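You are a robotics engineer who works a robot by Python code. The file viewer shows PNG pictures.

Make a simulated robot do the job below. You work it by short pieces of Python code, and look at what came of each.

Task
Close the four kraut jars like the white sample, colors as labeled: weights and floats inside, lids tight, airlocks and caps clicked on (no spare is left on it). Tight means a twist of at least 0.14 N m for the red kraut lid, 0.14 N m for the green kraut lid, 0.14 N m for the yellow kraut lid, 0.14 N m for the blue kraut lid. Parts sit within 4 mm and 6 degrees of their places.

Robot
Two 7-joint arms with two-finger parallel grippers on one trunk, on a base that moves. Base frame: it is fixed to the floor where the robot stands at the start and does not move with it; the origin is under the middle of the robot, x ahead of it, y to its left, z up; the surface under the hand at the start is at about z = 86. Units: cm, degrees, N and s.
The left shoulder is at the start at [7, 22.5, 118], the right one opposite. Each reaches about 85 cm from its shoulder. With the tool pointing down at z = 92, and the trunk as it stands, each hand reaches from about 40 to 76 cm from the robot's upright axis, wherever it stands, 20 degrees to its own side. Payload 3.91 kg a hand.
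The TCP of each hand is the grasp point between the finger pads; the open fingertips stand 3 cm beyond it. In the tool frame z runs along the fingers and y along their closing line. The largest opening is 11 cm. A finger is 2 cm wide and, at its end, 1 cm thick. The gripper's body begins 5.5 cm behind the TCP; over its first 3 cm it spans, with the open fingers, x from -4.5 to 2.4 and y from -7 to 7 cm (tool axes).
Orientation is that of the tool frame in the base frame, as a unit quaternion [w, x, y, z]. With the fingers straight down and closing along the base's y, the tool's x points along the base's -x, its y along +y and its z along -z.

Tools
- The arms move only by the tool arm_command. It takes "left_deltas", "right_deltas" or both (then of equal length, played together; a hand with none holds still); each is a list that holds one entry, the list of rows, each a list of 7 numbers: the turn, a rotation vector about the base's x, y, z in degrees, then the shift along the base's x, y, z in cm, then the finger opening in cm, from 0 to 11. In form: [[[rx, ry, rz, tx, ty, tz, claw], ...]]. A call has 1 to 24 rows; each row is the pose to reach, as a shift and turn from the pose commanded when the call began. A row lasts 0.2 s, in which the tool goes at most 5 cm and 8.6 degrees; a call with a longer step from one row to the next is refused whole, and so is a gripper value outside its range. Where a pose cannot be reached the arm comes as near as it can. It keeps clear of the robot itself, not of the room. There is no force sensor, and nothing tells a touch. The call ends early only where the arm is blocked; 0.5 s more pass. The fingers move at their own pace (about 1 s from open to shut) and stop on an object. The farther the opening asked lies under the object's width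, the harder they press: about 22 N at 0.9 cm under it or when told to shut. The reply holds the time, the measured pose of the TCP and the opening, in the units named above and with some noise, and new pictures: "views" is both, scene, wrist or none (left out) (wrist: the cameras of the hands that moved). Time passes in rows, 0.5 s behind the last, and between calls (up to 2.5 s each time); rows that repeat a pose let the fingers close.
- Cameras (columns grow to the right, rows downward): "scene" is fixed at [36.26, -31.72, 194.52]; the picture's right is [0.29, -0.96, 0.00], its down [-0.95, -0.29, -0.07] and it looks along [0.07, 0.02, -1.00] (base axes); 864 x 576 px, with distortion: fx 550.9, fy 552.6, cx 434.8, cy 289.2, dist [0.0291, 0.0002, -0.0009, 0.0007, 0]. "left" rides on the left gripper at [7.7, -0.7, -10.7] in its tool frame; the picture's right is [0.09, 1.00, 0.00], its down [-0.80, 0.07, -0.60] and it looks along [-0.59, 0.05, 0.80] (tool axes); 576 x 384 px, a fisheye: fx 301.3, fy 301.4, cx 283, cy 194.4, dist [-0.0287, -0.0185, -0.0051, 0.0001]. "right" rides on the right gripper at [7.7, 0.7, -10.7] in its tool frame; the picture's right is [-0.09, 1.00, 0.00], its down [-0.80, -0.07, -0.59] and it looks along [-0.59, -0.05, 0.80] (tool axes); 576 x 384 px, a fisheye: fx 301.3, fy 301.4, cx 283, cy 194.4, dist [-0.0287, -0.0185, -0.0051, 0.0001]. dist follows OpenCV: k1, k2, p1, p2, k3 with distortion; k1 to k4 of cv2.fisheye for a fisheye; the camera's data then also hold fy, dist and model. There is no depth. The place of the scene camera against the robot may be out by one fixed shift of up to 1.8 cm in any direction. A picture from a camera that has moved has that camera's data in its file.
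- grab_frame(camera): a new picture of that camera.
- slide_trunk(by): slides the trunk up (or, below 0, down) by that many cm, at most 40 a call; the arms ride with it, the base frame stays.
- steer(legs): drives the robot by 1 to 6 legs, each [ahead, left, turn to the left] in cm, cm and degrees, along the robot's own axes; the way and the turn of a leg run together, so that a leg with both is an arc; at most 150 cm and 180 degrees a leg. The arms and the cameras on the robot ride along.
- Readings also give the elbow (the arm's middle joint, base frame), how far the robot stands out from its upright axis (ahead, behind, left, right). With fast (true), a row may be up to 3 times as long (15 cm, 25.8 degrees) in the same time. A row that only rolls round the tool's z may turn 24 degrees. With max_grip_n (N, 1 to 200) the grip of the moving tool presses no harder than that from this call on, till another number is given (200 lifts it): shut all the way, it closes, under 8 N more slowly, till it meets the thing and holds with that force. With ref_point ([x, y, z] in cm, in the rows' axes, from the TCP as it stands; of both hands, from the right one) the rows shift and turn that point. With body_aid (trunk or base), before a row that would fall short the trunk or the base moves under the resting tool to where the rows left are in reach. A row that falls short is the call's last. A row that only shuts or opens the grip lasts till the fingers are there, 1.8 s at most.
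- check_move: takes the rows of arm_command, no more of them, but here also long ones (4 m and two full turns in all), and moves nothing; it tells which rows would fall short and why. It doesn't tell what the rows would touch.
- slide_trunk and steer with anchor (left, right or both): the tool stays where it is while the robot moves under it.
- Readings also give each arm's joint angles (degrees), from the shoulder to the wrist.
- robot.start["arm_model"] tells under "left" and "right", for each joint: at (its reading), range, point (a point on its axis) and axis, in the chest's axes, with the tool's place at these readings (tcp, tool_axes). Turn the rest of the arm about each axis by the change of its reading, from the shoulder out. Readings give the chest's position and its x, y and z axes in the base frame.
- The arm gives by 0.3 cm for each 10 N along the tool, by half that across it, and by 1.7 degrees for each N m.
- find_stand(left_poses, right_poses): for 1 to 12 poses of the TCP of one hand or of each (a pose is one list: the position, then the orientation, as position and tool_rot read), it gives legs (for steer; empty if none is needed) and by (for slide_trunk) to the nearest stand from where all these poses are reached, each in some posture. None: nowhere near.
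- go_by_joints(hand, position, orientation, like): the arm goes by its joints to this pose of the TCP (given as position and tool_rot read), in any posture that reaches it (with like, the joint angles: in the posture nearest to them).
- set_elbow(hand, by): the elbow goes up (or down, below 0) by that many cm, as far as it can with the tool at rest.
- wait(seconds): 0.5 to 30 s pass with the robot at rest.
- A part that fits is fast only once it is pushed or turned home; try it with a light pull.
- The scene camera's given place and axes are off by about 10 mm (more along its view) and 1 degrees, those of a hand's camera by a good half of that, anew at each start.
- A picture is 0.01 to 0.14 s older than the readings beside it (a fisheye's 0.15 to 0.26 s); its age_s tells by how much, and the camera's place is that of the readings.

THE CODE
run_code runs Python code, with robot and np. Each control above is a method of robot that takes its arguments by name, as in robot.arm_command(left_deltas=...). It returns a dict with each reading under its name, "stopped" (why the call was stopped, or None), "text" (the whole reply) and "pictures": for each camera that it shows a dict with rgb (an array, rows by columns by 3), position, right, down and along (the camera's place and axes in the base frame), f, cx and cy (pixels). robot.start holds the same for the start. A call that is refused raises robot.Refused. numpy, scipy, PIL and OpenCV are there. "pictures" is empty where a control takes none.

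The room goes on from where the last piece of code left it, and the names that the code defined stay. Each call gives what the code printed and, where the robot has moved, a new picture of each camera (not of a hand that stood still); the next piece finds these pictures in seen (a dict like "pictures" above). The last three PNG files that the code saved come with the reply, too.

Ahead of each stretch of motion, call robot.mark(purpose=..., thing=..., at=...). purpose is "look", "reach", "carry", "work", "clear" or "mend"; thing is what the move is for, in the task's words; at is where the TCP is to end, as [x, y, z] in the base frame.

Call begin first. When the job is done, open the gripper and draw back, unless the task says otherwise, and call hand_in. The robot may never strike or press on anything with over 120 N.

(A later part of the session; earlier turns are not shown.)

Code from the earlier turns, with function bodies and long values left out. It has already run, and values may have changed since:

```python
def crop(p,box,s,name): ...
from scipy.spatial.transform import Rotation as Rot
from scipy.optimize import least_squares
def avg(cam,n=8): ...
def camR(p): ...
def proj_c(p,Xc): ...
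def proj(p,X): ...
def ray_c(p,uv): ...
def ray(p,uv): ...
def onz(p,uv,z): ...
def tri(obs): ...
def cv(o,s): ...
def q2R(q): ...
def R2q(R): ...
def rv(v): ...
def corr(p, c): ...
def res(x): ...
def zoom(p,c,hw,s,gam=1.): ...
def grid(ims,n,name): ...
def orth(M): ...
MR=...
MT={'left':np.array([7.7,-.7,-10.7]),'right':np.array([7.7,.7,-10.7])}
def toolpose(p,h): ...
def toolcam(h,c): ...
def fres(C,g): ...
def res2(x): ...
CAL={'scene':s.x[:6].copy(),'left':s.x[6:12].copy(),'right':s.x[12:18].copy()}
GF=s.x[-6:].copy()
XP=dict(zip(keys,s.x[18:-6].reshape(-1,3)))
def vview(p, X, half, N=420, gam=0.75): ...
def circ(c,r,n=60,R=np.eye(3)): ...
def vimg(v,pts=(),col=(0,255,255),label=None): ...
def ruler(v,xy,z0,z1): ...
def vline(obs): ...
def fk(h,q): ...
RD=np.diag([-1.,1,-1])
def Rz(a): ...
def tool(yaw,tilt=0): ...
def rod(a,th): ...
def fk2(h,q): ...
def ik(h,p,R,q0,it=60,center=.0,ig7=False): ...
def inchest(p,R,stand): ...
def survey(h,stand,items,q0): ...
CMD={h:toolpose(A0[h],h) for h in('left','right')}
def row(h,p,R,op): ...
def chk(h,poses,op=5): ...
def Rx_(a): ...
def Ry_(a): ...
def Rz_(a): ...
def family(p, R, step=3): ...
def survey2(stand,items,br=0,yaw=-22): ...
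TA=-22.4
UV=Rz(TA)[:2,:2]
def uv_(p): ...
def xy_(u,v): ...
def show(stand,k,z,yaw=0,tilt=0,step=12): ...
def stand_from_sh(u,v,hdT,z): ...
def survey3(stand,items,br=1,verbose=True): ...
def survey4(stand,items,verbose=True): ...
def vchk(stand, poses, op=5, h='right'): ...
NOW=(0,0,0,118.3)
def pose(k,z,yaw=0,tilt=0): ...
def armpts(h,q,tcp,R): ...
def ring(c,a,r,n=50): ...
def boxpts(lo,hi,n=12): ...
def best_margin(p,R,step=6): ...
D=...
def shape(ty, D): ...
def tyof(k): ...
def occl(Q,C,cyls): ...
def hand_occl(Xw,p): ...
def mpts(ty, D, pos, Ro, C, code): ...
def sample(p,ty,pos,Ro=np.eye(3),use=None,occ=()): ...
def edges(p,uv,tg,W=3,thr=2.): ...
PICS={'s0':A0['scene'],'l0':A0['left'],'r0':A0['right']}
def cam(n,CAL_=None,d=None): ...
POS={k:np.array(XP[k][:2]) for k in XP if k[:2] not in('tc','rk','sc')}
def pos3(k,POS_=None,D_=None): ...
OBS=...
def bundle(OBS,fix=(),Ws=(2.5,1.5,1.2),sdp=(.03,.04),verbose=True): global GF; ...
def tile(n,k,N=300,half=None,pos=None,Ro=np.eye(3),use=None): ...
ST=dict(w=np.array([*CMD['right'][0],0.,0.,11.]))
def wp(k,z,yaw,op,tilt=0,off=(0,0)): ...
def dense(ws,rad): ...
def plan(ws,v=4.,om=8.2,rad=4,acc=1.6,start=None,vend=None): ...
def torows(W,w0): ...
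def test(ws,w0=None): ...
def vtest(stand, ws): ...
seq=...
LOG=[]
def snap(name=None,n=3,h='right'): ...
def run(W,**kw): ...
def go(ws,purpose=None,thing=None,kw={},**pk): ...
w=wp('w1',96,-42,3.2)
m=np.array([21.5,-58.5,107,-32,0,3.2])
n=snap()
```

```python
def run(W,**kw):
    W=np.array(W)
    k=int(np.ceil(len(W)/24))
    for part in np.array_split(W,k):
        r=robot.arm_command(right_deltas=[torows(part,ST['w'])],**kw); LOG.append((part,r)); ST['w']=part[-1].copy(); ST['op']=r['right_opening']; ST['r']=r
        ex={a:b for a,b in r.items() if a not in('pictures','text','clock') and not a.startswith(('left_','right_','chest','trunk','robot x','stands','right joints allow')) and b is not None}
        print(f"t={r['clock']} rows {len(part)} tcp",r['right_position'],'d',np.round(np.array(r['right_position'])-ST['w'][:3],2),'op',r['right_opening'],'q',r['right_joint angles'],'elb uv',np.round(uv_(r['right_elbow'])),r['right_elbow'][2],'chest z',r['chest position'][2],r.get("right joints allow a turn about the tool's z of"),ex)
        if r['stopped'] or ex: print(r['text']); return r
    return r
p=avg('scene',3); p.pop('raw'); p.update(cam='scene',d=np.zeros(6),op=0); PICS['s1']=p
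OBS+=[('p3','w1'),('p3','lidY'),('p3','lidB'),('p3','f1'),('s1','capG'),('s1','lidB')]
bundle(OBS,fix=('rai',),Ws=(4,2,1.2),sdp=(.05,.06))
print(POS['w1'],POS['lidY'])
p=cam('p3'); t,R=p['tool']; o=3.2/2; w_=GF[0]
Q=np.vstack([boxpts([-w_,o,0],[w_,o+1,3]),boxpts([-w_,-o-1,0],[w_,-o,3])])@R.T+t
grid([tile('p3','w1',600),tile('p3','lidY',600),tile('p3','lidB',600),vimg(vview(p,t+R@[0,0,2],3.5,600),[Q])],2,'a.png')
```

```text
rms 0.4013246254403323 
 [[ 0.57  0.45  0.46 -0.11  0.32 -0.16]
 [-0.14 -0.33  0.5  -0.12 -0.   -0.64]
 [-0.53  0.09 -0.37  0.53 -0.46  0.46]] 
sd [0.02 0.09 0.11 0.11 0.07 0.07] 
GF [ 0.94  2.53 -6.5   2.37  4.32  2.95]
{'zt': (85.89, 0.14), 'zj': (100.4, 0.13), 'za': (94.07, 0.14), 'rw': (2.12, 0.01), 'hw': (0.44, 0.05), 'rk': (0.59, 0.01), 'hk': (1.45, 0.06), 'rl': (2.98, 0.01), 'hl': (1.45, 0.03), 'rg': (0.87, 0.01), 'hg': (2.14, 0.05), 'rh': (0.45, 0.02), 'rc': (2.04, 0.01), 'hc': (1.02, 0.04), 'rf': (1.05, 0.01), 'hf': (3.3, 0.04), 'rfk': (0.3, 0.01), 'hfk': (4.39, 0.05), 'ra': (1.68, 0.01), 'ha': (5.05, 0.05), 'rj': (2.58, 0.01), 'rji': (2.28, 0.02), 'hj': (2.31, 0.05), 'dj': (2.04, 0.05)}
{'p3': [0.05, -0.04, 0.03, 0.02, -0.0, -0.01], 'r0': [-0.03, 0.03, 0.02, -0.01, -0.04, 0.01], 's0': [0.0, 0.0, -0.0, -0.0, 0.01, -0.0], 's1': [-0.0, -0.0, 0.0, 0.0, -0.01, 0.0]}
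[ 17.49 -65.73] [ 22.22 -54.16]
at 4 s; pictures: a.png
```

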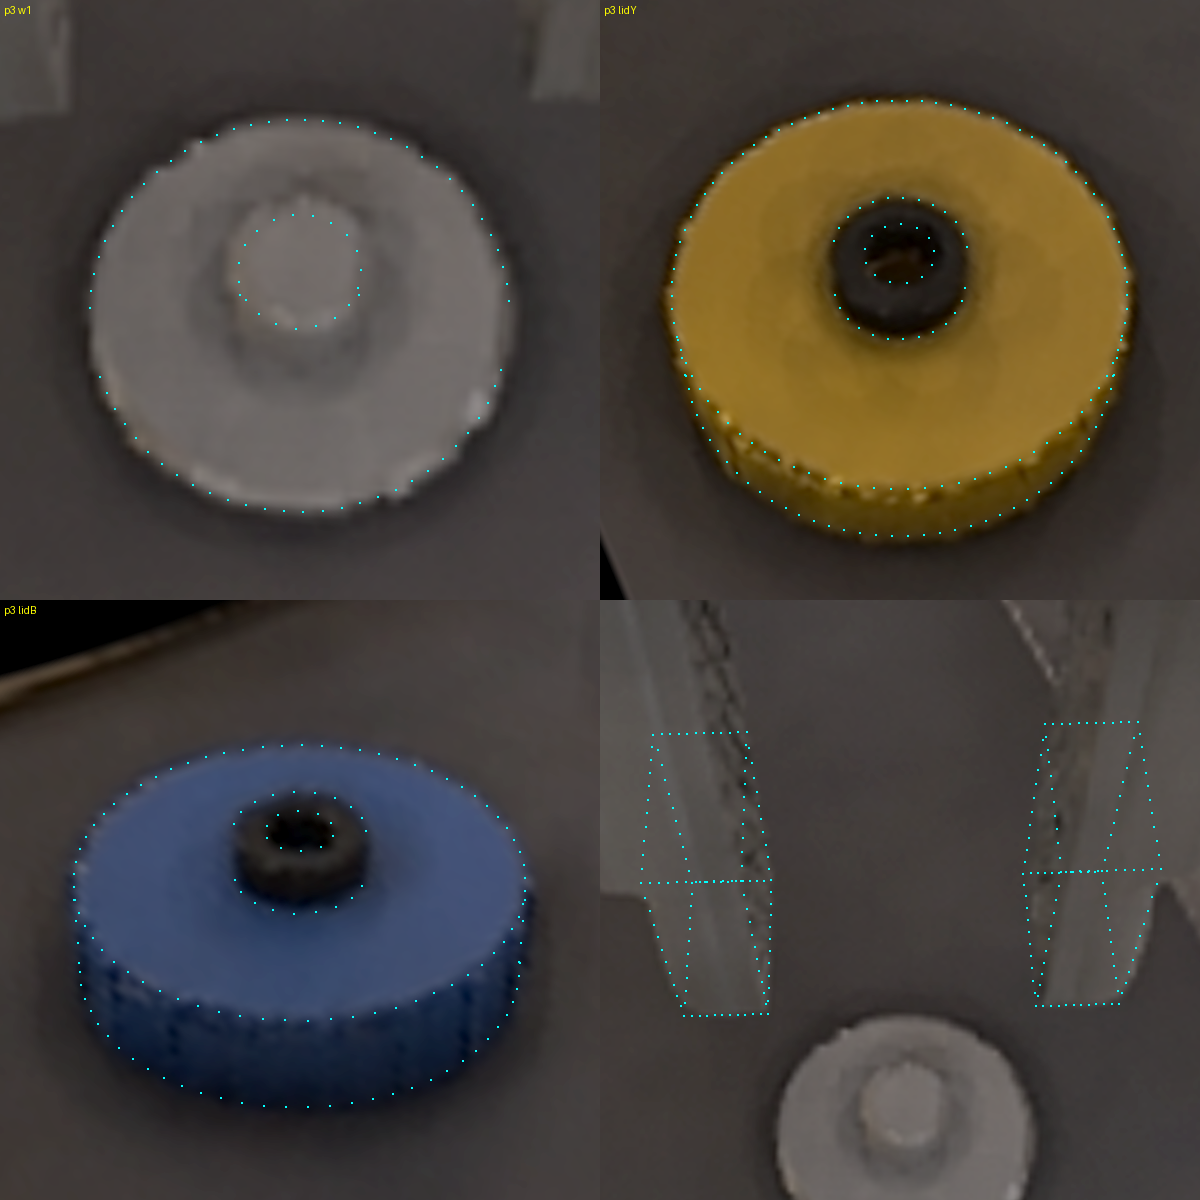

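```python
def grip(op,**kw):
    w=ST['w'].copy(); w[5]=op; return run([w],**kw)
def aim(k,z,yaw,op,tilt=0,off=(0,0)):
    # correct the command by the tracking error last seen
    w=wp(k,z,yaw,op,tilt,off); w[:3]-=ST.get('e',np.zeros(3)); return w
def terr(n):
    p=cam(n); t,R=p['tool']; ST['e']=t-PICS[n]['w'][:3]; return ST['e']
print(terr('p3'))
w=aim('w1',89.6,-42,2.6)
W=plan([w],v=2.5,acc=1.); w2=w.copy(); w2[5]=0
robot.mark(purpose='reach',thing='weight for the yellow kraut jar',at=[round(float(x),1) for x in w[:3]])
r=run(list(W)+[w2])
n=snap(); grid([tile(n,'w1',600),tile(n,'lidY',600)],2,'a.png')
```

```text
[-0.03 -0.01 -0.09]
t=5.6 rows 6 tcp [17.56, -65.61, 89.82] d [0.04 0.11 0.13] op 1.28 q [39.6, 123.0, -76.5, 96.1, -56.0, 21.5, 114.9] elb uv [ 17. -46.] 129.68 chest z 118.22 [60.0, -350.0] {}
p5 cam-derived TCP - cmd [0.102, 0.125, 0.121] rot [0.05, 0.06, 0.17] spread [0. 0. 0.]
at 6 s; pictures: scene, right, a.png
```

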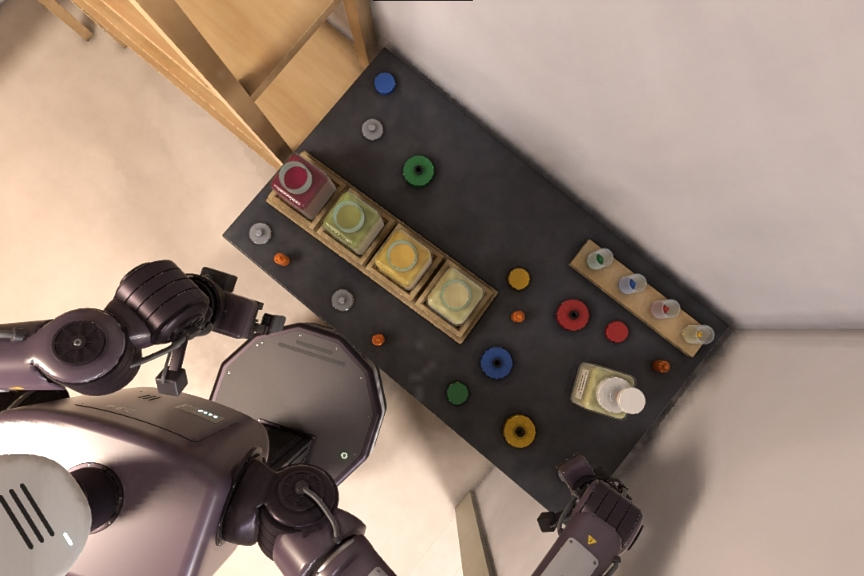

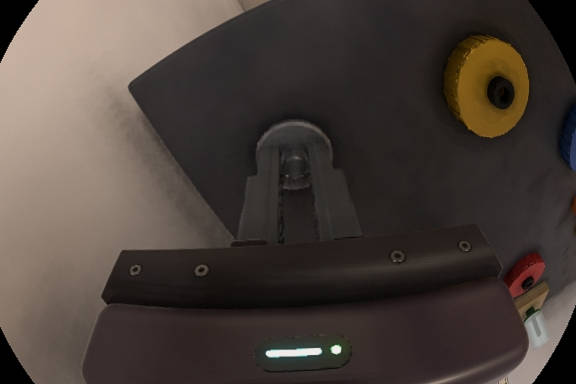

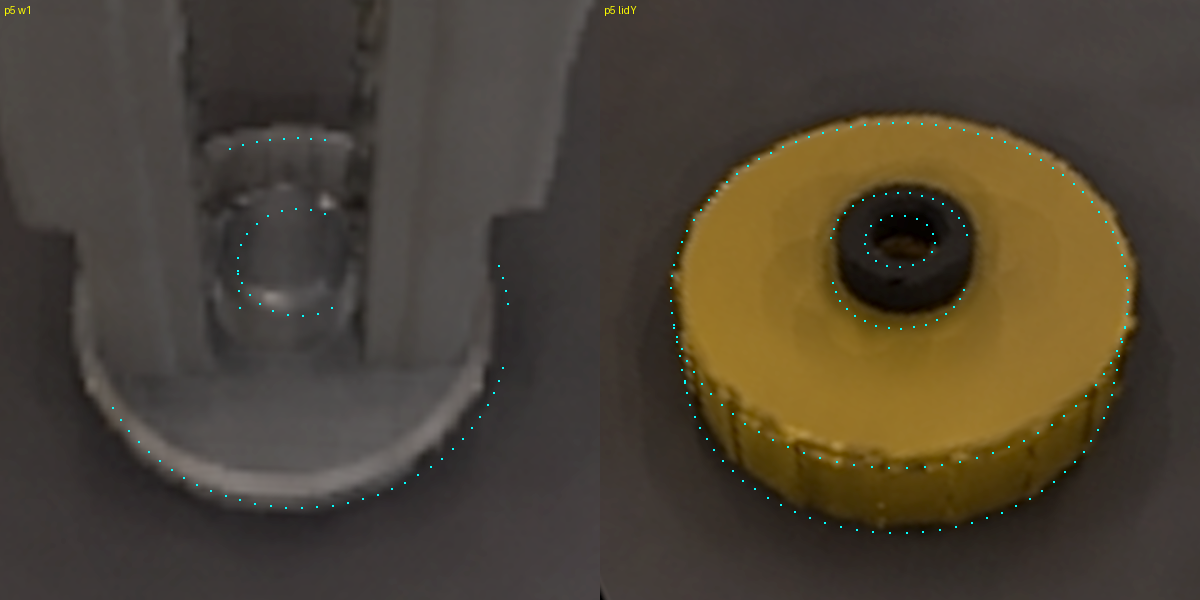

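```python
def cylpts(r,z0,z1,n=16,m=4): return np.vstack([circ([0,0,z],r,n) for z in np.linspace(z0,z1,m)])
def handpts(op):
    o=op/2; p=toolcam('right',CAL['right'])
    F=np.vstack([boxpts([-1,o,.3],[1,o+1,3],4),boxpts([-1,o,-5.5],[1,o+1.6,.3],5)]); F=np.vstack([F,F*[1,-1,1]])
    B=np.vstack([boxpts([-2.4,-5,-12],[2.4,5,-5.5],6),boxpts([-4.5,-2.5,-12],[-2,2.5,-5.5],4),boxpts([-1.2,-o-1.6,-8],[2.4,o+1.6,-5.5],5)])
    Cc=np.vstack([boxpts([-1.2,-1.2,-2.6],[1.2,1.2,0],3)@camR(p).T+p['position'],np.linspace([3,0,-13],[8,0,-12],5)])
    return {'finger':F,'body':B,'camera':Cc,'wrist':cylpts(4.8,-23,-12.5)}
def sd_cyl(X,c,r,z0,z1):
    a=np.hypot(X[:,0]-c[0],X[:,1]-c[1])-r; b=np.maximum(z0-X[:,2],X[:,2]-z1); return np.where((a>0)|(b>0),np.hypot(np.maximum(a,0),np.maximum(b,0)),np.maximum(a,b))
def sd_box(X,c,ang,hx,hy,z0,z1):
    L=(X[:,:2]-np.array(c)[:2])@Rz(ang)[:2,:2]; d=np.c_[np.abs(L)-[hx,hy],np.maximum(z0-X[:,2],X[:,2]-z1)]; return np.linalg.norm(np.maximum(d,0),axis=1)+np.minimum(d.max(1),0)
GONE={'w1'}; JTOP={k:0 for k in('jB','jY','jG','jR')}   # 0 bare, 1 lid, 2 airlock, 3 cap
def obstacles(X):
    U=X[:,:2]@UV; o={'wallR':U[:,1]+61.6,'wallB':83.3-U[:,0],'shelf':sd_box(X,xy_(52.2+16,30.4+40),TA,16,40,0,200),'table':sd_box(X,xy_(58,-16.8),TA,24.8,43.8,80,D['zt']),
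       'sample':np.minimum(sd_cyl(X,XP['scap'],2.2,80,106.5),np.minimum(sd_cyl(X,XP['scap'],5.6,80,97),sd_cyl(X,XP['scap'],3.1,80,99.6))),
       'crate':sd_box(X,(POS['jY']+POS['jG'])/2,TA+3.9,6.2,23.5,80,91),'rack':sd_box(X,xy_(75.3,-43.3),TA,3.4,14.8,80,87.9)}
    for k,s in JTOP.items():
        d=np.minimum(sd_box(X,POS[k],TA+3.9,4.2,4.2,80,98.1),sd_cyl(X,POS[k],3.0 if s else 2.6,80,D['zj']+(.4 if s else 0)))
        if s: d=np.minimum(d,sd_cyl(X,POS[k],.9,80,D['zj']+1.1))
        if s>1: d=np.minimum(d,sd_cyl(X,POS[k],1.75 if s==2 else 2.1,102,D['zj']+7.6))
        o[k]=d
    for k in POS:
        ty=tyof(k)
        if k in GONE or ty=='j' or '@' in k: continue
        r,h={'w':(2.1,1.6),'lid':(3,2.2),'cap':(2.1,1.1),'f':(1.1,4.4),'a':(1.7,8.3)}[ty]; o[k]=sd_cyl(X,POS[k],r,80,D['zt']+h)
    return o
def clear(W,held=None,lim=2.5,skip=()):
    W=np.vstack([ST['w'],W]); W=np.vstack([np.linspace(a,b,3,endpoint=False) for a,b in zip(W[:-1],W[1:])]+[W[-1:]]); best={}
    for i,w in enumerate(W):
        R=tool(w[3],w[4]); H={k:v@R.T+w[:3] for k,v in handpts(max(w[5],ST['op'] if (held is not None or i<12) else 0)).items()}
        if held is not None: H['held']=held@R.T+w[:3]
        for part,X in H.items():
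            for k,d in obstacles(X).items():
                if k in skip: continue
                if d.min()<best.get((part,k),(lim,))[0]: best[(part,k)]=(round(float(d.min()),1),round(i/3,1))
    print('rows',(len(W)-1)//3,'clearances',{f'{a}-{b}':v for (a,b),v in best.items()})
ws=[wp('w1',98,-42,0),np.array([27,-47,107,0,0,0]),wp('jY',107,90,0)]
W=plan(ws,rad=6); clear(W,cylpts(2.15,2.2,3.8)); print(test(ws))
```

```text
rows 21 clearances {'finger-table': (0.8, 0.0), 'body-wallR': (2.0, 1.0), 'held-table': (0.0, 0.0)}
every row is in reach
at 6 s; pictures: scene
```

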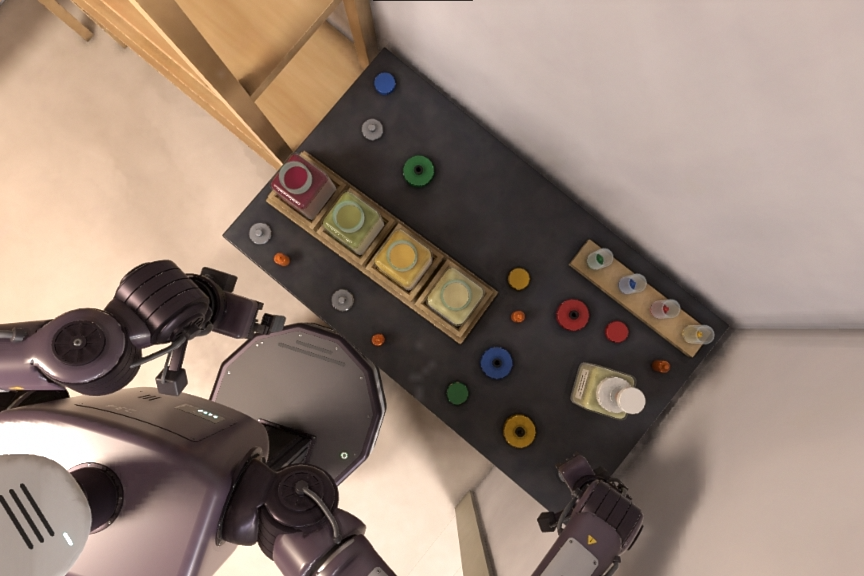

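```python
r=go(ws,'carry','weight for the yellow kraut jar',rad=6)
n=snap(); grid([tile(n,'jY',600,half=4.5),tile(n,'jB',600)],2,'a.png')
```

```text
t=10.4 rows 21 tcp [46.37, -23.63, 106.78] d [ 0.12  0.12 -0.22] op 1.28 q [-32.2, 143.3, 40.4, 107.4, -69.4, 38.5, 57.9] elb uv [ 35. -28.] 138.43 chest z 118.26 [110.0, -230.0] {}
p6 cam-derived TCP - cmd [0.29, 0.175, -0.097] rot [-0.2, 0.02, -0.08] spread [0. 0. 0.]
at 10 s; pictures: scene, right, a.png
```

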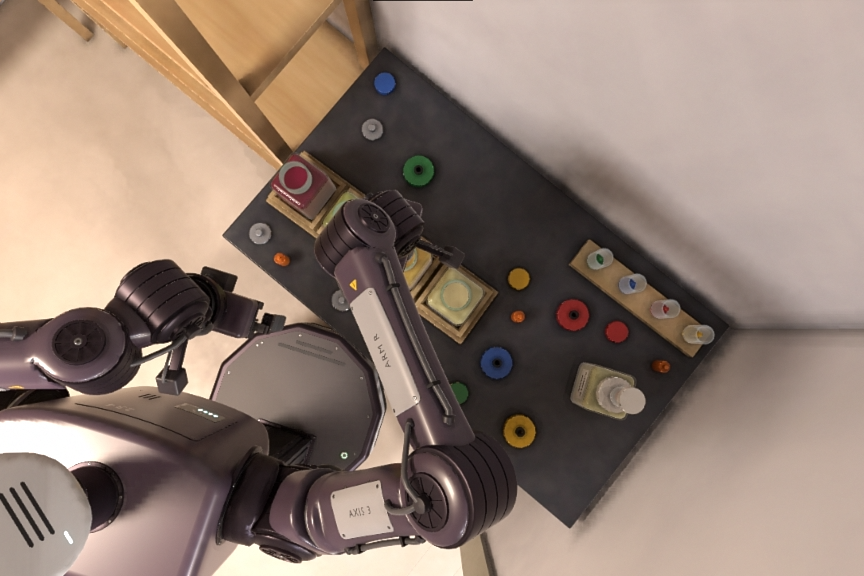

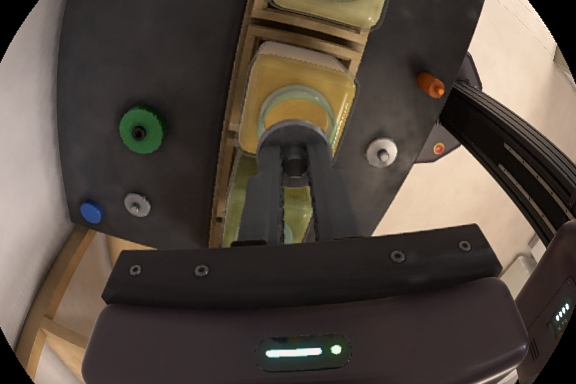

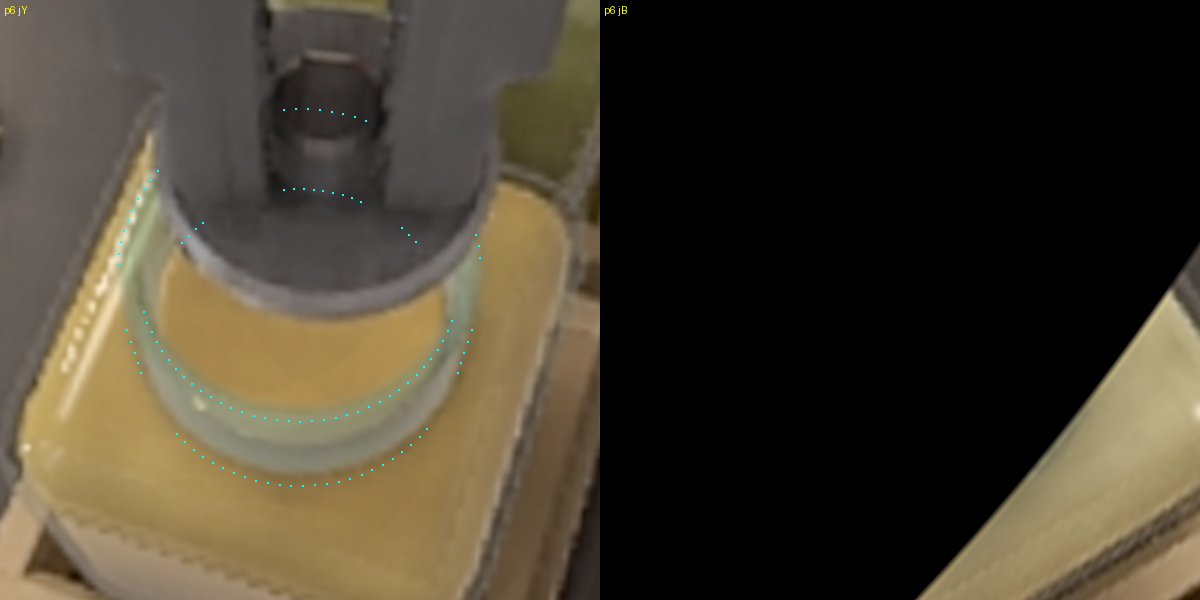

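```python
def setpose(p,w):
    R=tool(w[3],w[4]); p['position']=w[:3]+R@MT['right']; p['right'],p['down'],p['along']=(R@MR['right']).T
PICS['r0']['w']=np.array([*CMD['right'][0],0,0,11.])
for n,p in PICS.items():
    if p['cam']=='right' and 'rd' not in p:
        p['rd']={k:p[k].copy() for k in('position','right','down','along')}; setpose(p,p['w']); p['d']=np.zeros(6)
def snap(name=None,n=3,held=None):
    p=avg('right',n); p.pop('raw'); p.update(cam='right',op=ST['op'],d=np.zeros(6),w=ST['w'].copy())
    name=name or 'p%d'%len(PICS); PICS[name]=p; t,R=toolpose(p,'right'); w=ST['w']
    print(name,'cam TCP - cmd',np.round(t-w[:3],2).tolist(),'rot',np.round(Rot.from_matrix(R@tool(w[3],w[4]).T).as_rotvec(degrees=True),2).tolist())
    p['rd']={k:p[k].copy() for k in('position','right','down','along')}; setpose(p,w)
    if held is not None: p['occ']=[(w[:3],tool(w[3],w[4]),held)]
    return name
_sample=sample
def sample(p,ty,pos,Ro=np.eye(3),use=None,occ=None): return _sample(p,ty,pos,Ro,use,p.get('occ',()) if occ is None else occ)
w=PICS['p6']['w']; PICS['p6']['occ']=[(w[:3],tool(w[3],w[4]),[(2.25,2.9,3.9)])]
OBS+=[('p5','lidY'),('p6','jY'),('p6','lidG'),('p6','w2'),('p6','w4'),('p6','f3'),('p6','capB')]
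D['rk']=.68;D['hk']=1.6
bundle(OBS,fix=('rai',),Ws=(4,2.5,1.5,1.2),sdp=(.06,.12))
print({n:np.round(PICS[n]['d'],2).tolist() for n in PICS}); print(POS['jY'])
grid([tile('p6',k,420) for k in('jY','lidG','w2','f3','w4')]+[tile('p5','lidY',420)],3,'a.png')
```

```text
rms 0.40136611159666724 
 [[ 0.57  0.78  0.62  0.    0.3  -0.23]
 [-0.15 -0.33  0.52 -0.04  0.02 -0.69]
 [-0.55  0.12 -0.36  0.77 -0.31  0.4 ]] 
sd [0.02 0.08 0.11 0.1  0.08 0.07] 
GF [ 0.94  2.51 -6.47  2.38  4.34  2.99]
{'zt': (85.97, 0.13), 'zj': (100.47, 0.13), 'za': (94.14, 0.14), 'rw': (2.11, 0.01), 'hw': (0.44, 0.04), 'rk': (0.59, 0.01), 'hk': (1.46, 0.05), 'rl': (2.97, 0.01), 'hl': (1.48, 0.03), 'rg': (0.86, 0.01), 'hg': (2.16, 0.03), 'rh': (0.44, 0.02), 'rc': (2.03, 0.01), 'hc': (1.04, 0.03), 'rf': (1.05, 0.01), 'hf': (3.3, 0.03), 'rfk': (0.3, 0.01), 'hfk': (4.4, 0.04), 'ra': (1.68, 0.01), 'ha': (5.06, 0.05), 'rj': (2.56, 0.01), 'rji': (2.28, 0.01), 'hj': (2.32, 0.05), 'dj': (2.05, 0.04)}
{'p6': [-0.1, -0.02, 0.07, 0.11, -0.09, 0.21], 'r0': [-0.03, 0.02, -0.0, -0.03, -0.1, 0.02], 's0': [0.0, 0.0, 0.0, -0.0, 0.01, -0.01], 's1': [0.0, 0.0, -0.0, 0.0, -0.0, 0.0]}
{'s0': [0.0, 0.0, 0.0, -0.0, 0.01, -0.01], 'l0': [-0.04, -0.06, -0.11, 0.01, 0.0, 0.01], 'r0': [-0.03, 0.02, -0.0, -0.03, -0.1, 0.02], 'p3': [0.01, -0.03, 0.08, 0.02, -0.1, -0.18], 's1': [0.0, 0.0, -0.0, 0.0, -0.0, 0.0], 'p5': [0.04, -0.03, -0.11, 0.07, 0.15, 0.0], 'p6': [-0.1, -0.02, 0.07, 0.11, -0.09, 0.21]}
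[ 46.08 -23.79]
at 10 s; pictures: a.png
```

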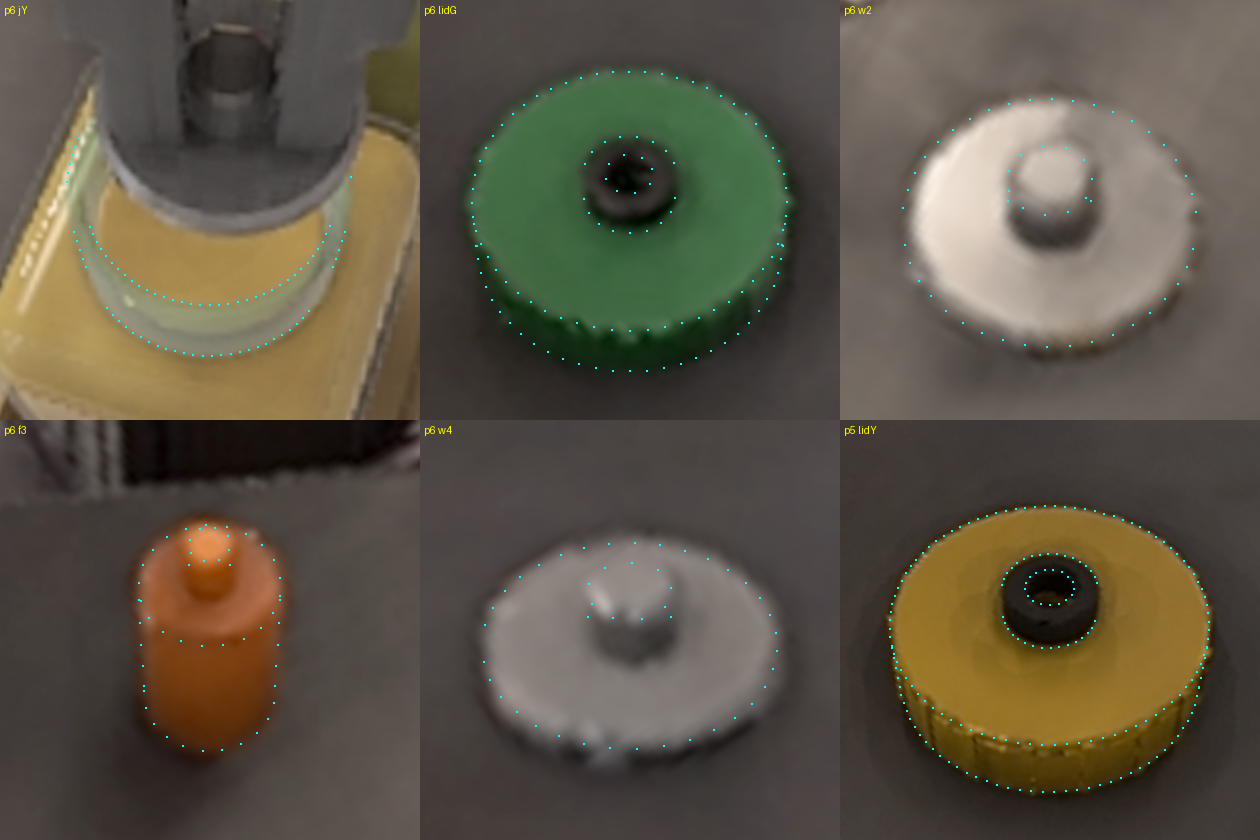

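```python
def fit1(p,ty,pos,Ro=np.eye(3),sig=(1,1,.02),use=None,Ws=(4,2.5,1.5,1.2),occ=None,tsig=None,ax=np.eye(3)):
    # fit one part in one picture; sig: prior widths along the axes ax
    p=cam(p) if isinstance(p,str) else p; x=np.zeros(5); sg=np.r_[sig,[tsig or 1e-3]*2]
    def pr(x): return np.array(pos)+ax@x[:3],rv([x[3],x[4],0])@Ro
    for W in Ws:
        ps,R=pr(x); code,uv,tg,X=sample(p,ty,ps,R,use,occ); e,nr,w=edges(p,uv,tg,W)
        def res(x):
            ps,R=pr(x); Q,_=mpts(ty,D,ps,R,p['position'],code); r=((proj(p,Q@R.T+ps)-e)*nr).sum(1)/.45
            return np.r_[w*np.sign(r)*np.sqrt(np.log1p(r*r))*min(1,np.sqrt(40/len(code))),x/sg]
        s=least_squares(res,x,x_scale=np.minimum(sg,.1),diff_step=None); x=s.x
    ps,R=pr(x); sd=np.sqrt(np.diag(np.linalg.inv(s.jac.T@s.jac))); r=((proj(p,mpts(ty,D,ps,R,p['position'],code)[0]@R.T+ps)-e)*nr).sum(1)
    return dict(pos=ps,R=R,x=x,sd=sd,n=len(code),med=float(np.median(np.abs(r[w>0]))),X=sample(p,ty,ps,R,use,occ)[3])
def intool(n,X):
    t,R=cam(n)['tool']; return R.T@(np.array(X)-t)
for n in('p5','p6'):
    p=cam(n); t,R=p['tool']; f=fit1(p,'w',t+R@[0,0,3.7],use=(1,),occ=(),sig=(.5,.5,.02)); print(n,'weight in tool',intool(n,f['pos']),f['sd'],f['med'])
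print('w1 on table in p5 tool',intool('p5',pos3('w1')))
fj=fit1('p6','j',pos3('jY')); print('jar in tool',intool('p6',fj['pos']),fj['sd'],fj['med'])
fj2=fit1('p6','j',pos3('jY'),sig=(1,1,1)); print('jar in tool, z free',intool('p6',fj2['pos']),fj2['sd'],fj2['med'])
vimg(vview(p,t+R@[0,0,5],4,900),[f['X'],fj['X']]).save('a.png')
```

```text
p5 weight in tool [ 0.02 -0.01  3.7 ] [0.01 0.01 0.02 0.   0.  ] 0.0962272131937001
p6 weight in tool [ 0.03 -0.    3.7 ] [0.01 0.01 0.02 0.   0.  ] 0.1899693553488866
w1 on table in p5 tool [-0.02 -0.08  3.78]
jar in tool [0.02 0.29 6.46] [0.01 0.01 0.02 0.   0.  ] 0.17860200243553648
jar in tool, z free [-0.    0.3   6.55] [0.01 0.03 0.09 0.   0.  ] 0.15935253831989407
at 10 s; pictures: a.png
```

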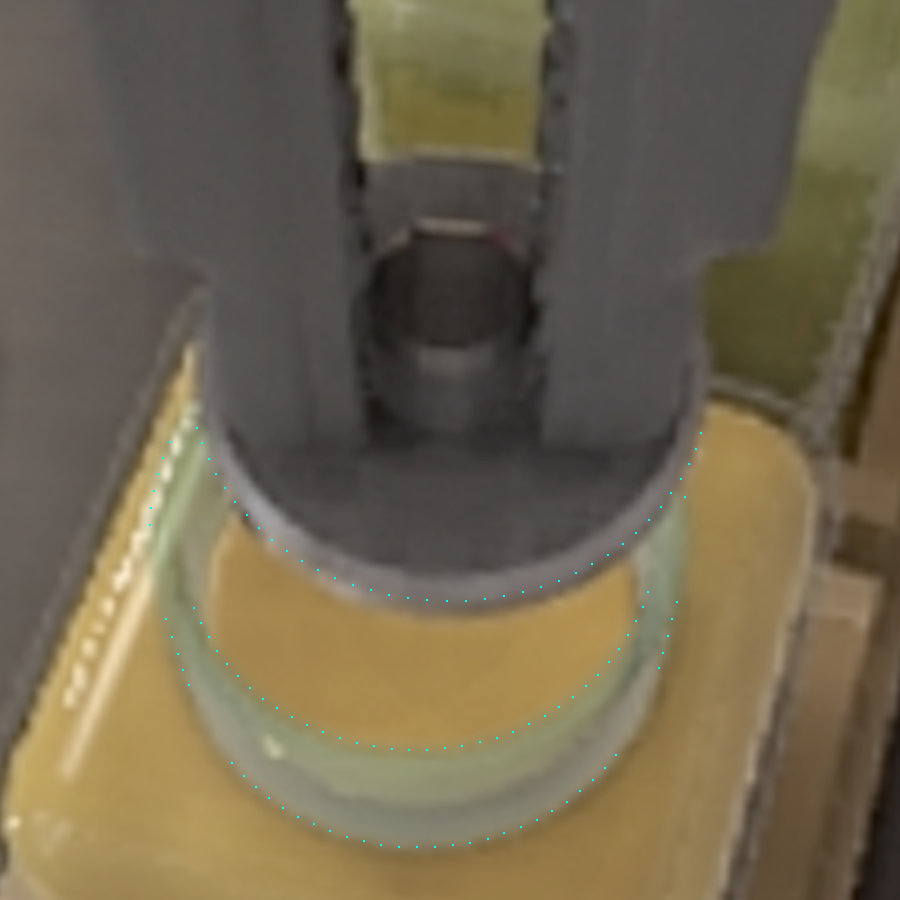

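```python
def shift_tool(dx,dy):
    R=Rz(ST['w'][3])@RD; return (R@[dx,dy,0])[:2]
w=ST['w'].copy(); w[:2]+=shift_tool(-.01,.29); a=w.copy(); a[2]=105; b=w.copy(); b[2]=102.25
W=plan([a,b],v=1.5,acc=.7,rad=.7); print(np.round(W,2))
robot.mark(purpose='carry',thing='weight for the yellow kraut jar',at=[round(float(x),1) for x in b[:3]])
r=run(W)
n=snap(held=[(2.25,2.9,3.9)]); p=cam(n); t,R=p['tool']
f=fit1(p,'w',t+R@[0,0,3.7],use=(1,),occ=(),sig=(.5,.5,.02)); fj=fit1(p,'j',pos3('jY'),sig=(1,1,.2),use=(1,2,10)); print(intool(n,f['pos']),intool(n,fj['pos']))
vimg(vview(p,t+R@[0,0,3],4,900),[f['X'],fj['X']]).save('a.png')
```

```text
[[ 46.2  -23.75 106.71  90.     0.     0.  ]
 [ 46.09 -23.75 105.89  90.     0.     0.  ]
 [ 45.96 -23.74 104.63  90.     0.     0.  ]
 [ 45.96 -23.74 103.37  90.     0.     0.  ]
 [ 45.96 -23.74 102.54  90.     0.     0.  ]
 [ 45.96 -23.74 102.25  90.     0.     0.  ]]
t=11.9 rows 6 tcp [46.13, -23.81, 102.37] d [ 0.17 -0.07  0.12] op 1.28 q [-38.7, 139.9, 42.4, 109.8, -68.4, 31.2, 59.7] elb uv [ 37. -29.] 135.76 chest z 118.2 [110.0, -230.0] {}
p7 cam TCP - cmd [0.15, -0.07, 0.18] rot [-0.23, 0.0, -0.22]
[ 0.04 -0.02  3.7 ] [-0.13 -0.02  2.01]
at 12 s; pictures: scene, right, a.png
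```

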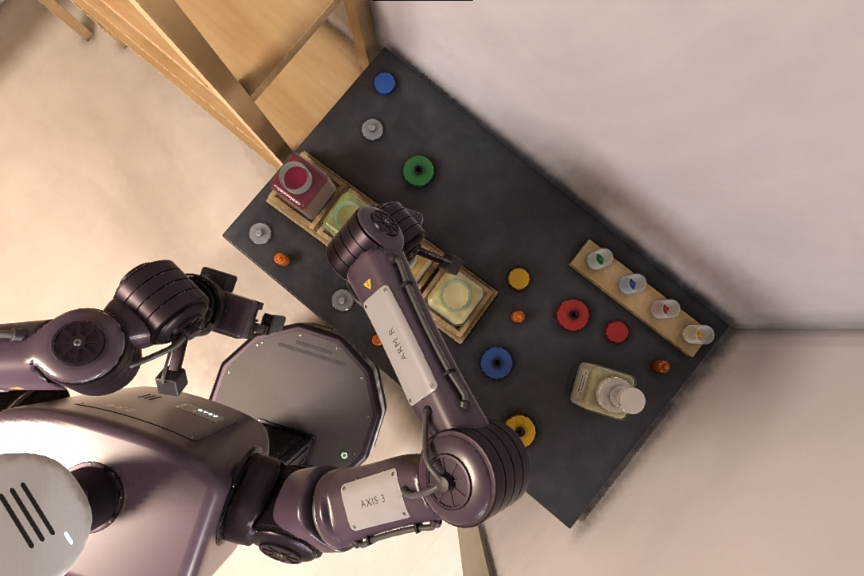

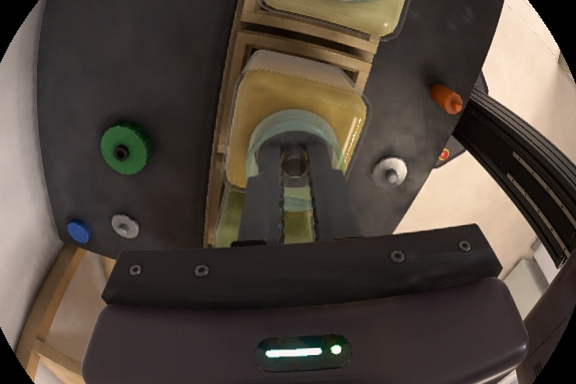

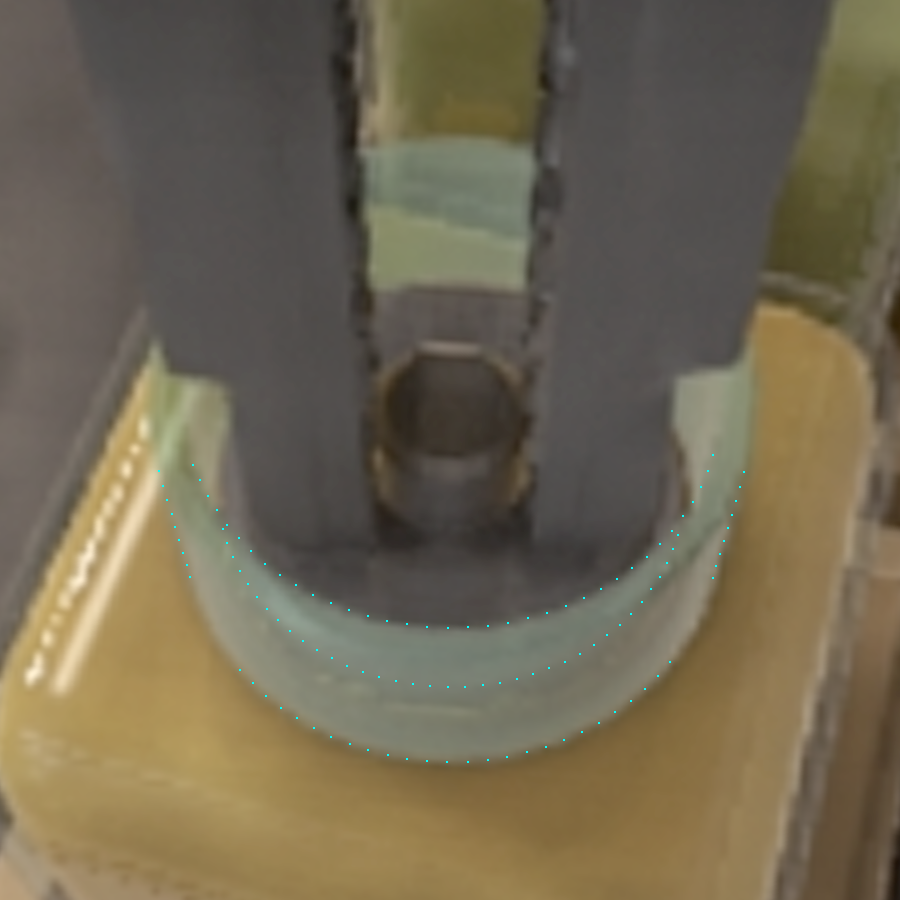

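```python
def setpose2(p,w,r):
    t,R=toolpose(p['rd'],'right'); e=.4*(t-w[:3])+.4*(np.array(r['right_position'])-w[:3]); Rc=tool(w[3],w[4])
    er=.4*Rot.from_matrix(R@Rc.T).as_rotvec(degrees=True)+.4*Rot.from_matrix(q2R(r['right_tool_rot'])@Rc.T).as_rotvec(degrees=True)
    R=rv(er)@Rc; p['position']=w[:3]+e+R@MT['right']; p['right'],p['down'],p['along']=(R@MR['right']).T; p['e']=np.r_[e,er]
    return np.round(np.r_[t-w[:3],np.array(r['right_position'])-w[:3],Rot.from_matrix(toolpose(p['rd'],'right')[1]@Rc.T).as_rotvec(degrees=True),Rot.from_matrix(q2R(r['right_tool_rot'])@Rc.T).as_rotvec(degrees=True)],2)
for n,r in zip(('r0','p3','p5','p6','p7'),[robot.start]+[l[1] for l in LOG]):
    print(n,setpose2(PICS[n],PICS[n]['w'],r)); PICS[n]['r']=r; PICS[n]['d']=np.zeros(6)
def snap(name=None,n=3,held=None):
    p=avg('right',n); p.pop('raw'); p.update(cam='right',op=ST['op'],d=np.zeros(6),w=ST['w'].copy(),r=ST['r'])
    name=name or 'p%d'%len(PICS); PICS[name]=p; w=ST['w']
    p['rd']={k:p[k].copy() for k in('position','right','down','along')}; print(name,'errs cam,tcp,rotcam,rottcp',setpose2(p,w,ST['r']))
    if held is not None: p['occ']=[(w[:3],tool(w[3],w[4]),held)]
    return name
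w=ST['w'].copy(); w[5]=1.85; a=w.copy(); a[2]=106.5
ws=[a,np.array([31,-44,106,150,0,7.4]),wp('lidY',95.5,185,7.4)]
W=plan(ws,rad=[1.2,9],start=w); clear(W); print(test(ws)); print(np.round(W[:6],2))
```

```text
r0 [ 0.    0.    0.    0.28 -0.15 -0.11  0.07  0.12  0.02  0.    0.11  0.  ]
p3 [-0.05 -0.05 -0.04  0.12  0.15 -0.27 -0.18  0.11  0.16 -0.11  0.04  0.27]
p5 [0.1  0.13 0.12 0.04 0.11 0.13 0.05 0.06 0.17 0.04 0.11 0.27]
p6 [ 0.29  0.17 -0.1   0.12  0.12 -0.22 -0.2   0.02 -0.08 -0.24  0.08  0.  ]
p7 [ 0.15 -0.07  0.18  0.17 -0.07  0.12 -0.23  0.   -0.22 -0.16  0.   -0.16]
rows 15 clearances {'finger-jY': (-1.2, 0.0)}
every row is in reach
[[ 45.96 -23.74 103.19  90.     0.     1.85]
 [ 45.94 -23.77 105.69  90.08   0.     1.86]
 [ 44.16 -26.18 106.44  97.21   0.     2.52]
 [ 42.14 -28.91 106.37 105.31   0.     3.27]
 [ 40.12 -31.65 106.3  113.41   0.     4.02]
 [ 38.1  -34.38 106.24 121.52   0.     4.77]]
at 12 s; pictures: scene
```

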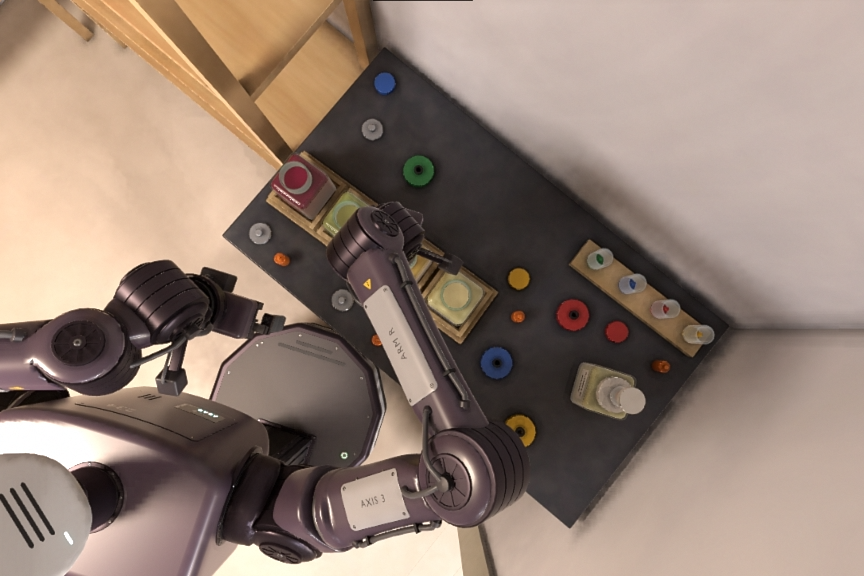

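```python
robot.mark(purpose='clear',thing='weight for the yellow kraut jar',at=[round(float(x),1) for x in w[:3]])
r=grip(1.85)
r=go(ws,'reach','yellow kraut lid',rad=[1.2,9])
n=snap(); print(n); grid([tile(n,'lidY',600),tile(n,'capG',600),tile(n,'lidB',600),tile('s1','jY',600)],2,'a.png')
```

```text
t=12.9 rows 1 tcp [46.02, -23.7, 102.27] d [0.06 0.04 0.02] op 1.88 q [-38.7, 139.8, 42.4, 109.8, -68.3, 31.1, 59.8] elb uv [ 37. -29.] 135.76 chest z 118.18 [110.0, -230.0] {}
t=16.8 rows 15 tcp [22.14, -54.21, 95.39] d [-0.03 -0.07 -0.11] op 7.31 q [27.6, 135.6, -58.2, 121.0, -51.7, 23.5, -88.8] elb uv [ 16. -42.] 136.45 chest z 118.22 [270.0, -90.0] {}
p8 errs cam,tcp,rotcam,rottcp [ 0.07  0.04 -0.1  -0.03 -0.07 -0.11  0.31 -0.14  0.01  0.12 -0.11 -0.07]
p8
at 17 s; pictures: scene, right, a.png
```

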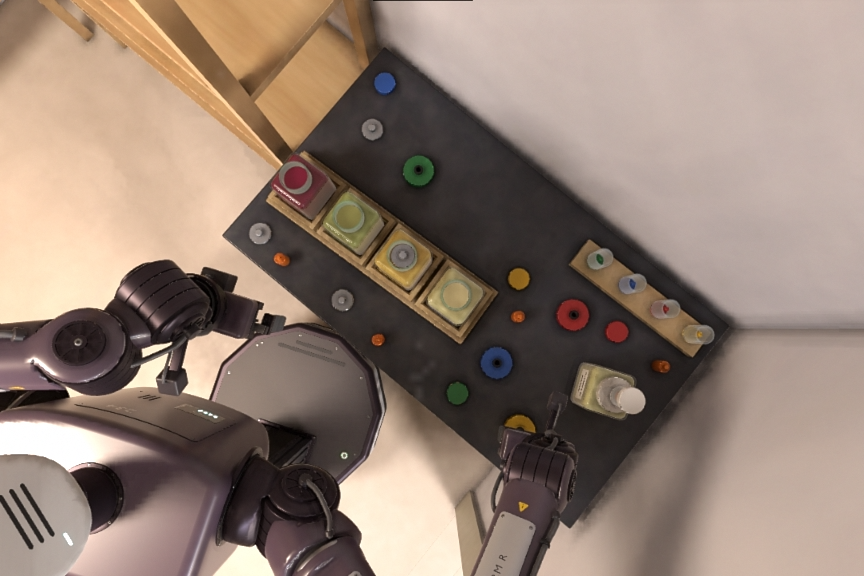

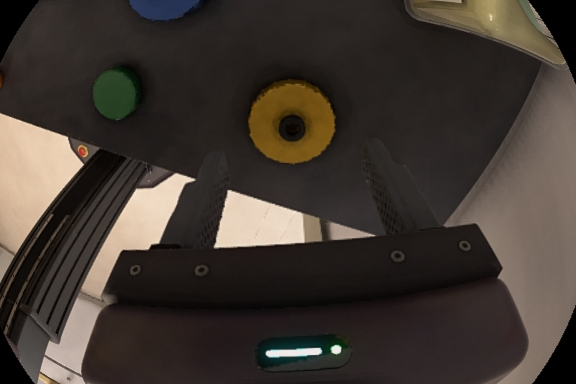

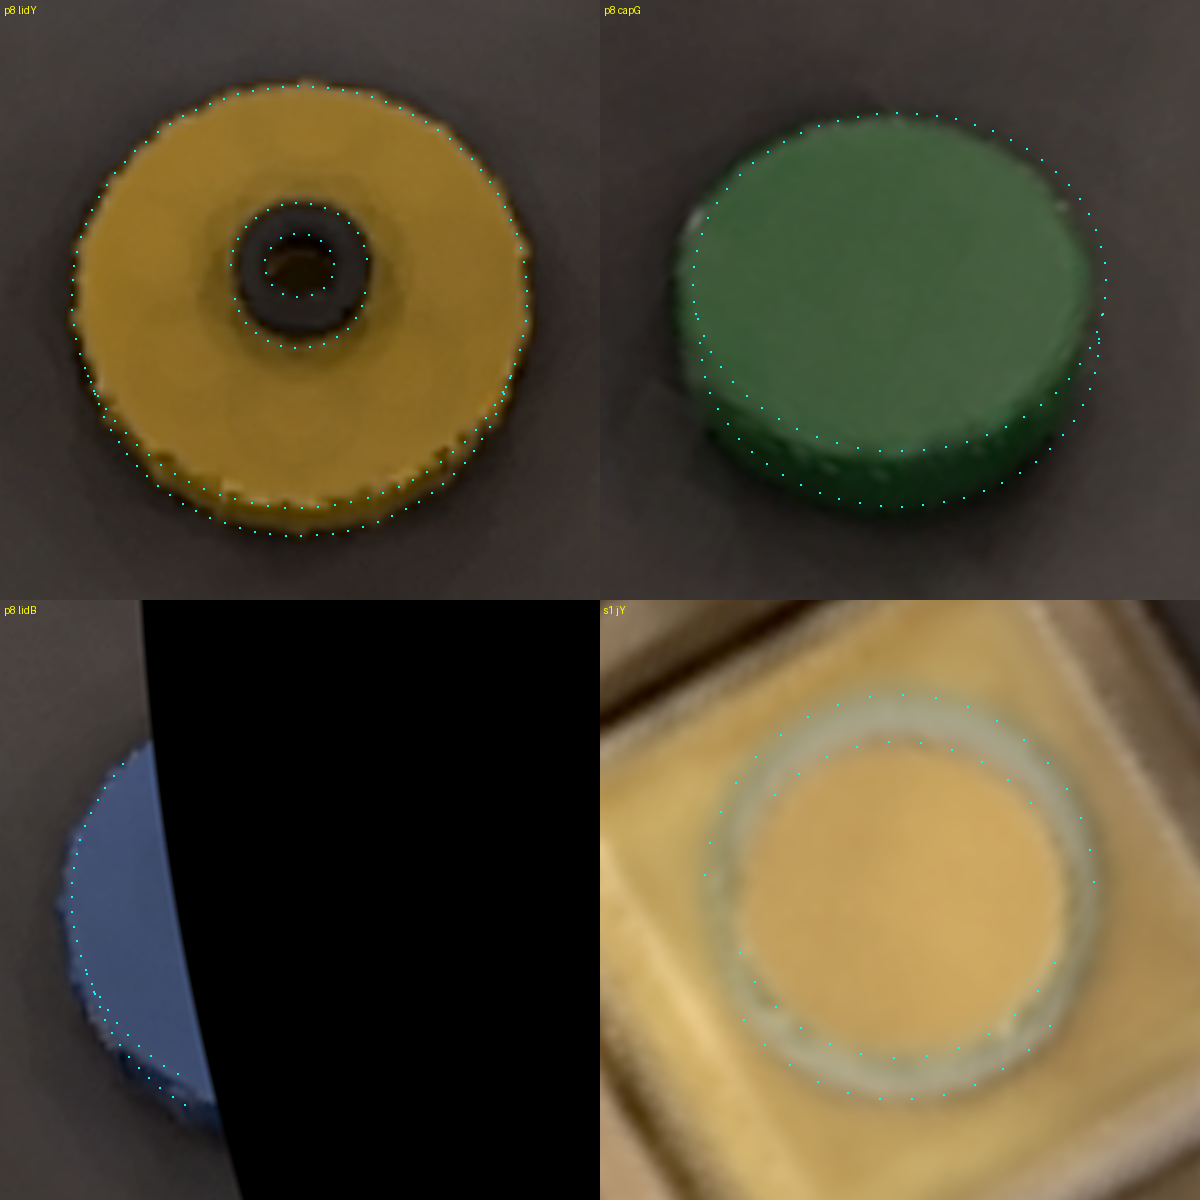

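```python
def scene(n=3):
    p=avg('scene',n); p.pop('raw'); p.update(cam='scene',d=np.zeros(6),op=0); name='s%d'%len(PICS); PICS[name]=p; return name
s2=scene()
OBS+=[('p8','lidY'),('p8','capG'),('p7','lidG'),('p7','w2'),('p7','f3'),('p7','w4'),('p7','capB')]
bundle(OBS,fix=('rai',),Ws=(4,2,1.2),sdp=(.07,.12))
print({n:np.round(PICS[n]['d'],2).tolist() for n in PICS}); print(POS['jY'],POS['lidY'],intool('p8',pos3('lidY')))
grid([tile('p8','lidY',450),tile('p8','capG',450),tile(s2,'w1',450,4,pos=np.r_[POS['jY'],D['zj']-D['dj']])],3,'a.png')
```

```text
rms 0.3859788343591353 
 [[ 0.65  0.61  0.62 -0.08  0.22 -0.27]
 [-0.18 -0.28  0.44 -0.02  0.09 -0.7 ]
 [-0.55  0.16 -0.47  0.73 -0.33  0.46]] 
sd [0.02 0.08 0.11 0.09 0.08 0.07] 
GF [ 0.94  2.44 -6.5   2.42  4.41  2.92]
{'zt': (85.99, 0.13), 'zj': (100.49, 0.13), 'za': (94.12, 0.14), 'rw': (2.11, 0.01), 'hw': (0.46, 0.03), 'rk': (0.59, 0.01), 'hk': (1.46, 0.04), 'rl': (2.97, 0.01), 'hl': (1.5, 0.02), 'rg': (0.86, 0.01), 'hg': (2.18, 0.03), 'rh': (0.44, 0.02), 'rc': (2.03, 0.01), 'hc': (1.03, 0.03), 'rf': (1.05, 0.01), 'hf': (3.32, 0.03), 'rfk': (0.3, 0.01), 'hfk': (4.42, 0.04), 'ra': (1.68, 0.01), 'ha': (5.06, 0.05), 'rj': (2.56, 0.01), 'rji': (2.28, 0.01), 'hj': (2.32, 0.04), 'dj': (2.03, 0.05)}
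{'p8': [-0.02, -0.04, -0.11, 0.08, -0.08, 0.03], 'r0': [0.02, -0.03, 0.01, 0.01, -0.02, -0.05], 's0': [0.0, 0.0, 0.0, 0.0, 0.01, -0.0], 's1': [0.0, 0.0, 0.0, -0.0, -0.0, -0.0]}
{'s0': [0.0, 0.0, 0.0, 0.0, 0.01, -0.0], 'l0': [-0.02, -0.05, -0.09, 0.05, 0.02, 0.0], 'r0': [0.02, -0.03, 0.01, 0.01, -0.02, -0.05], 'p3': [0.03, -0.0, 0.06, 0.02, -0.06, -0.07], 's1': [0.0, 0.0, 0.0, -0.0, -0.0, -0.0], 'p5': [-0.01, -0.07, -0.03, 0.05, 0.02, -0.04], 'p6': [-0.02, -0.02, 0.02, 0.03, 0.04, 0.11], 'p7': [-0.02, -0.01, -0.02, 0.01, 0.04, 0.12], 'p8': [-0.02, -0.04, -0.11, 0.08, -0.08, 0.03], 's9': [0.0, 0.0, 0.0, 0.0, 0.0, 0.0]}
[ 46.11 -23.71] [ 22.19 -54.08] [-0.13 -0.01  9.48]
at 17 s; pictures: a.png
```

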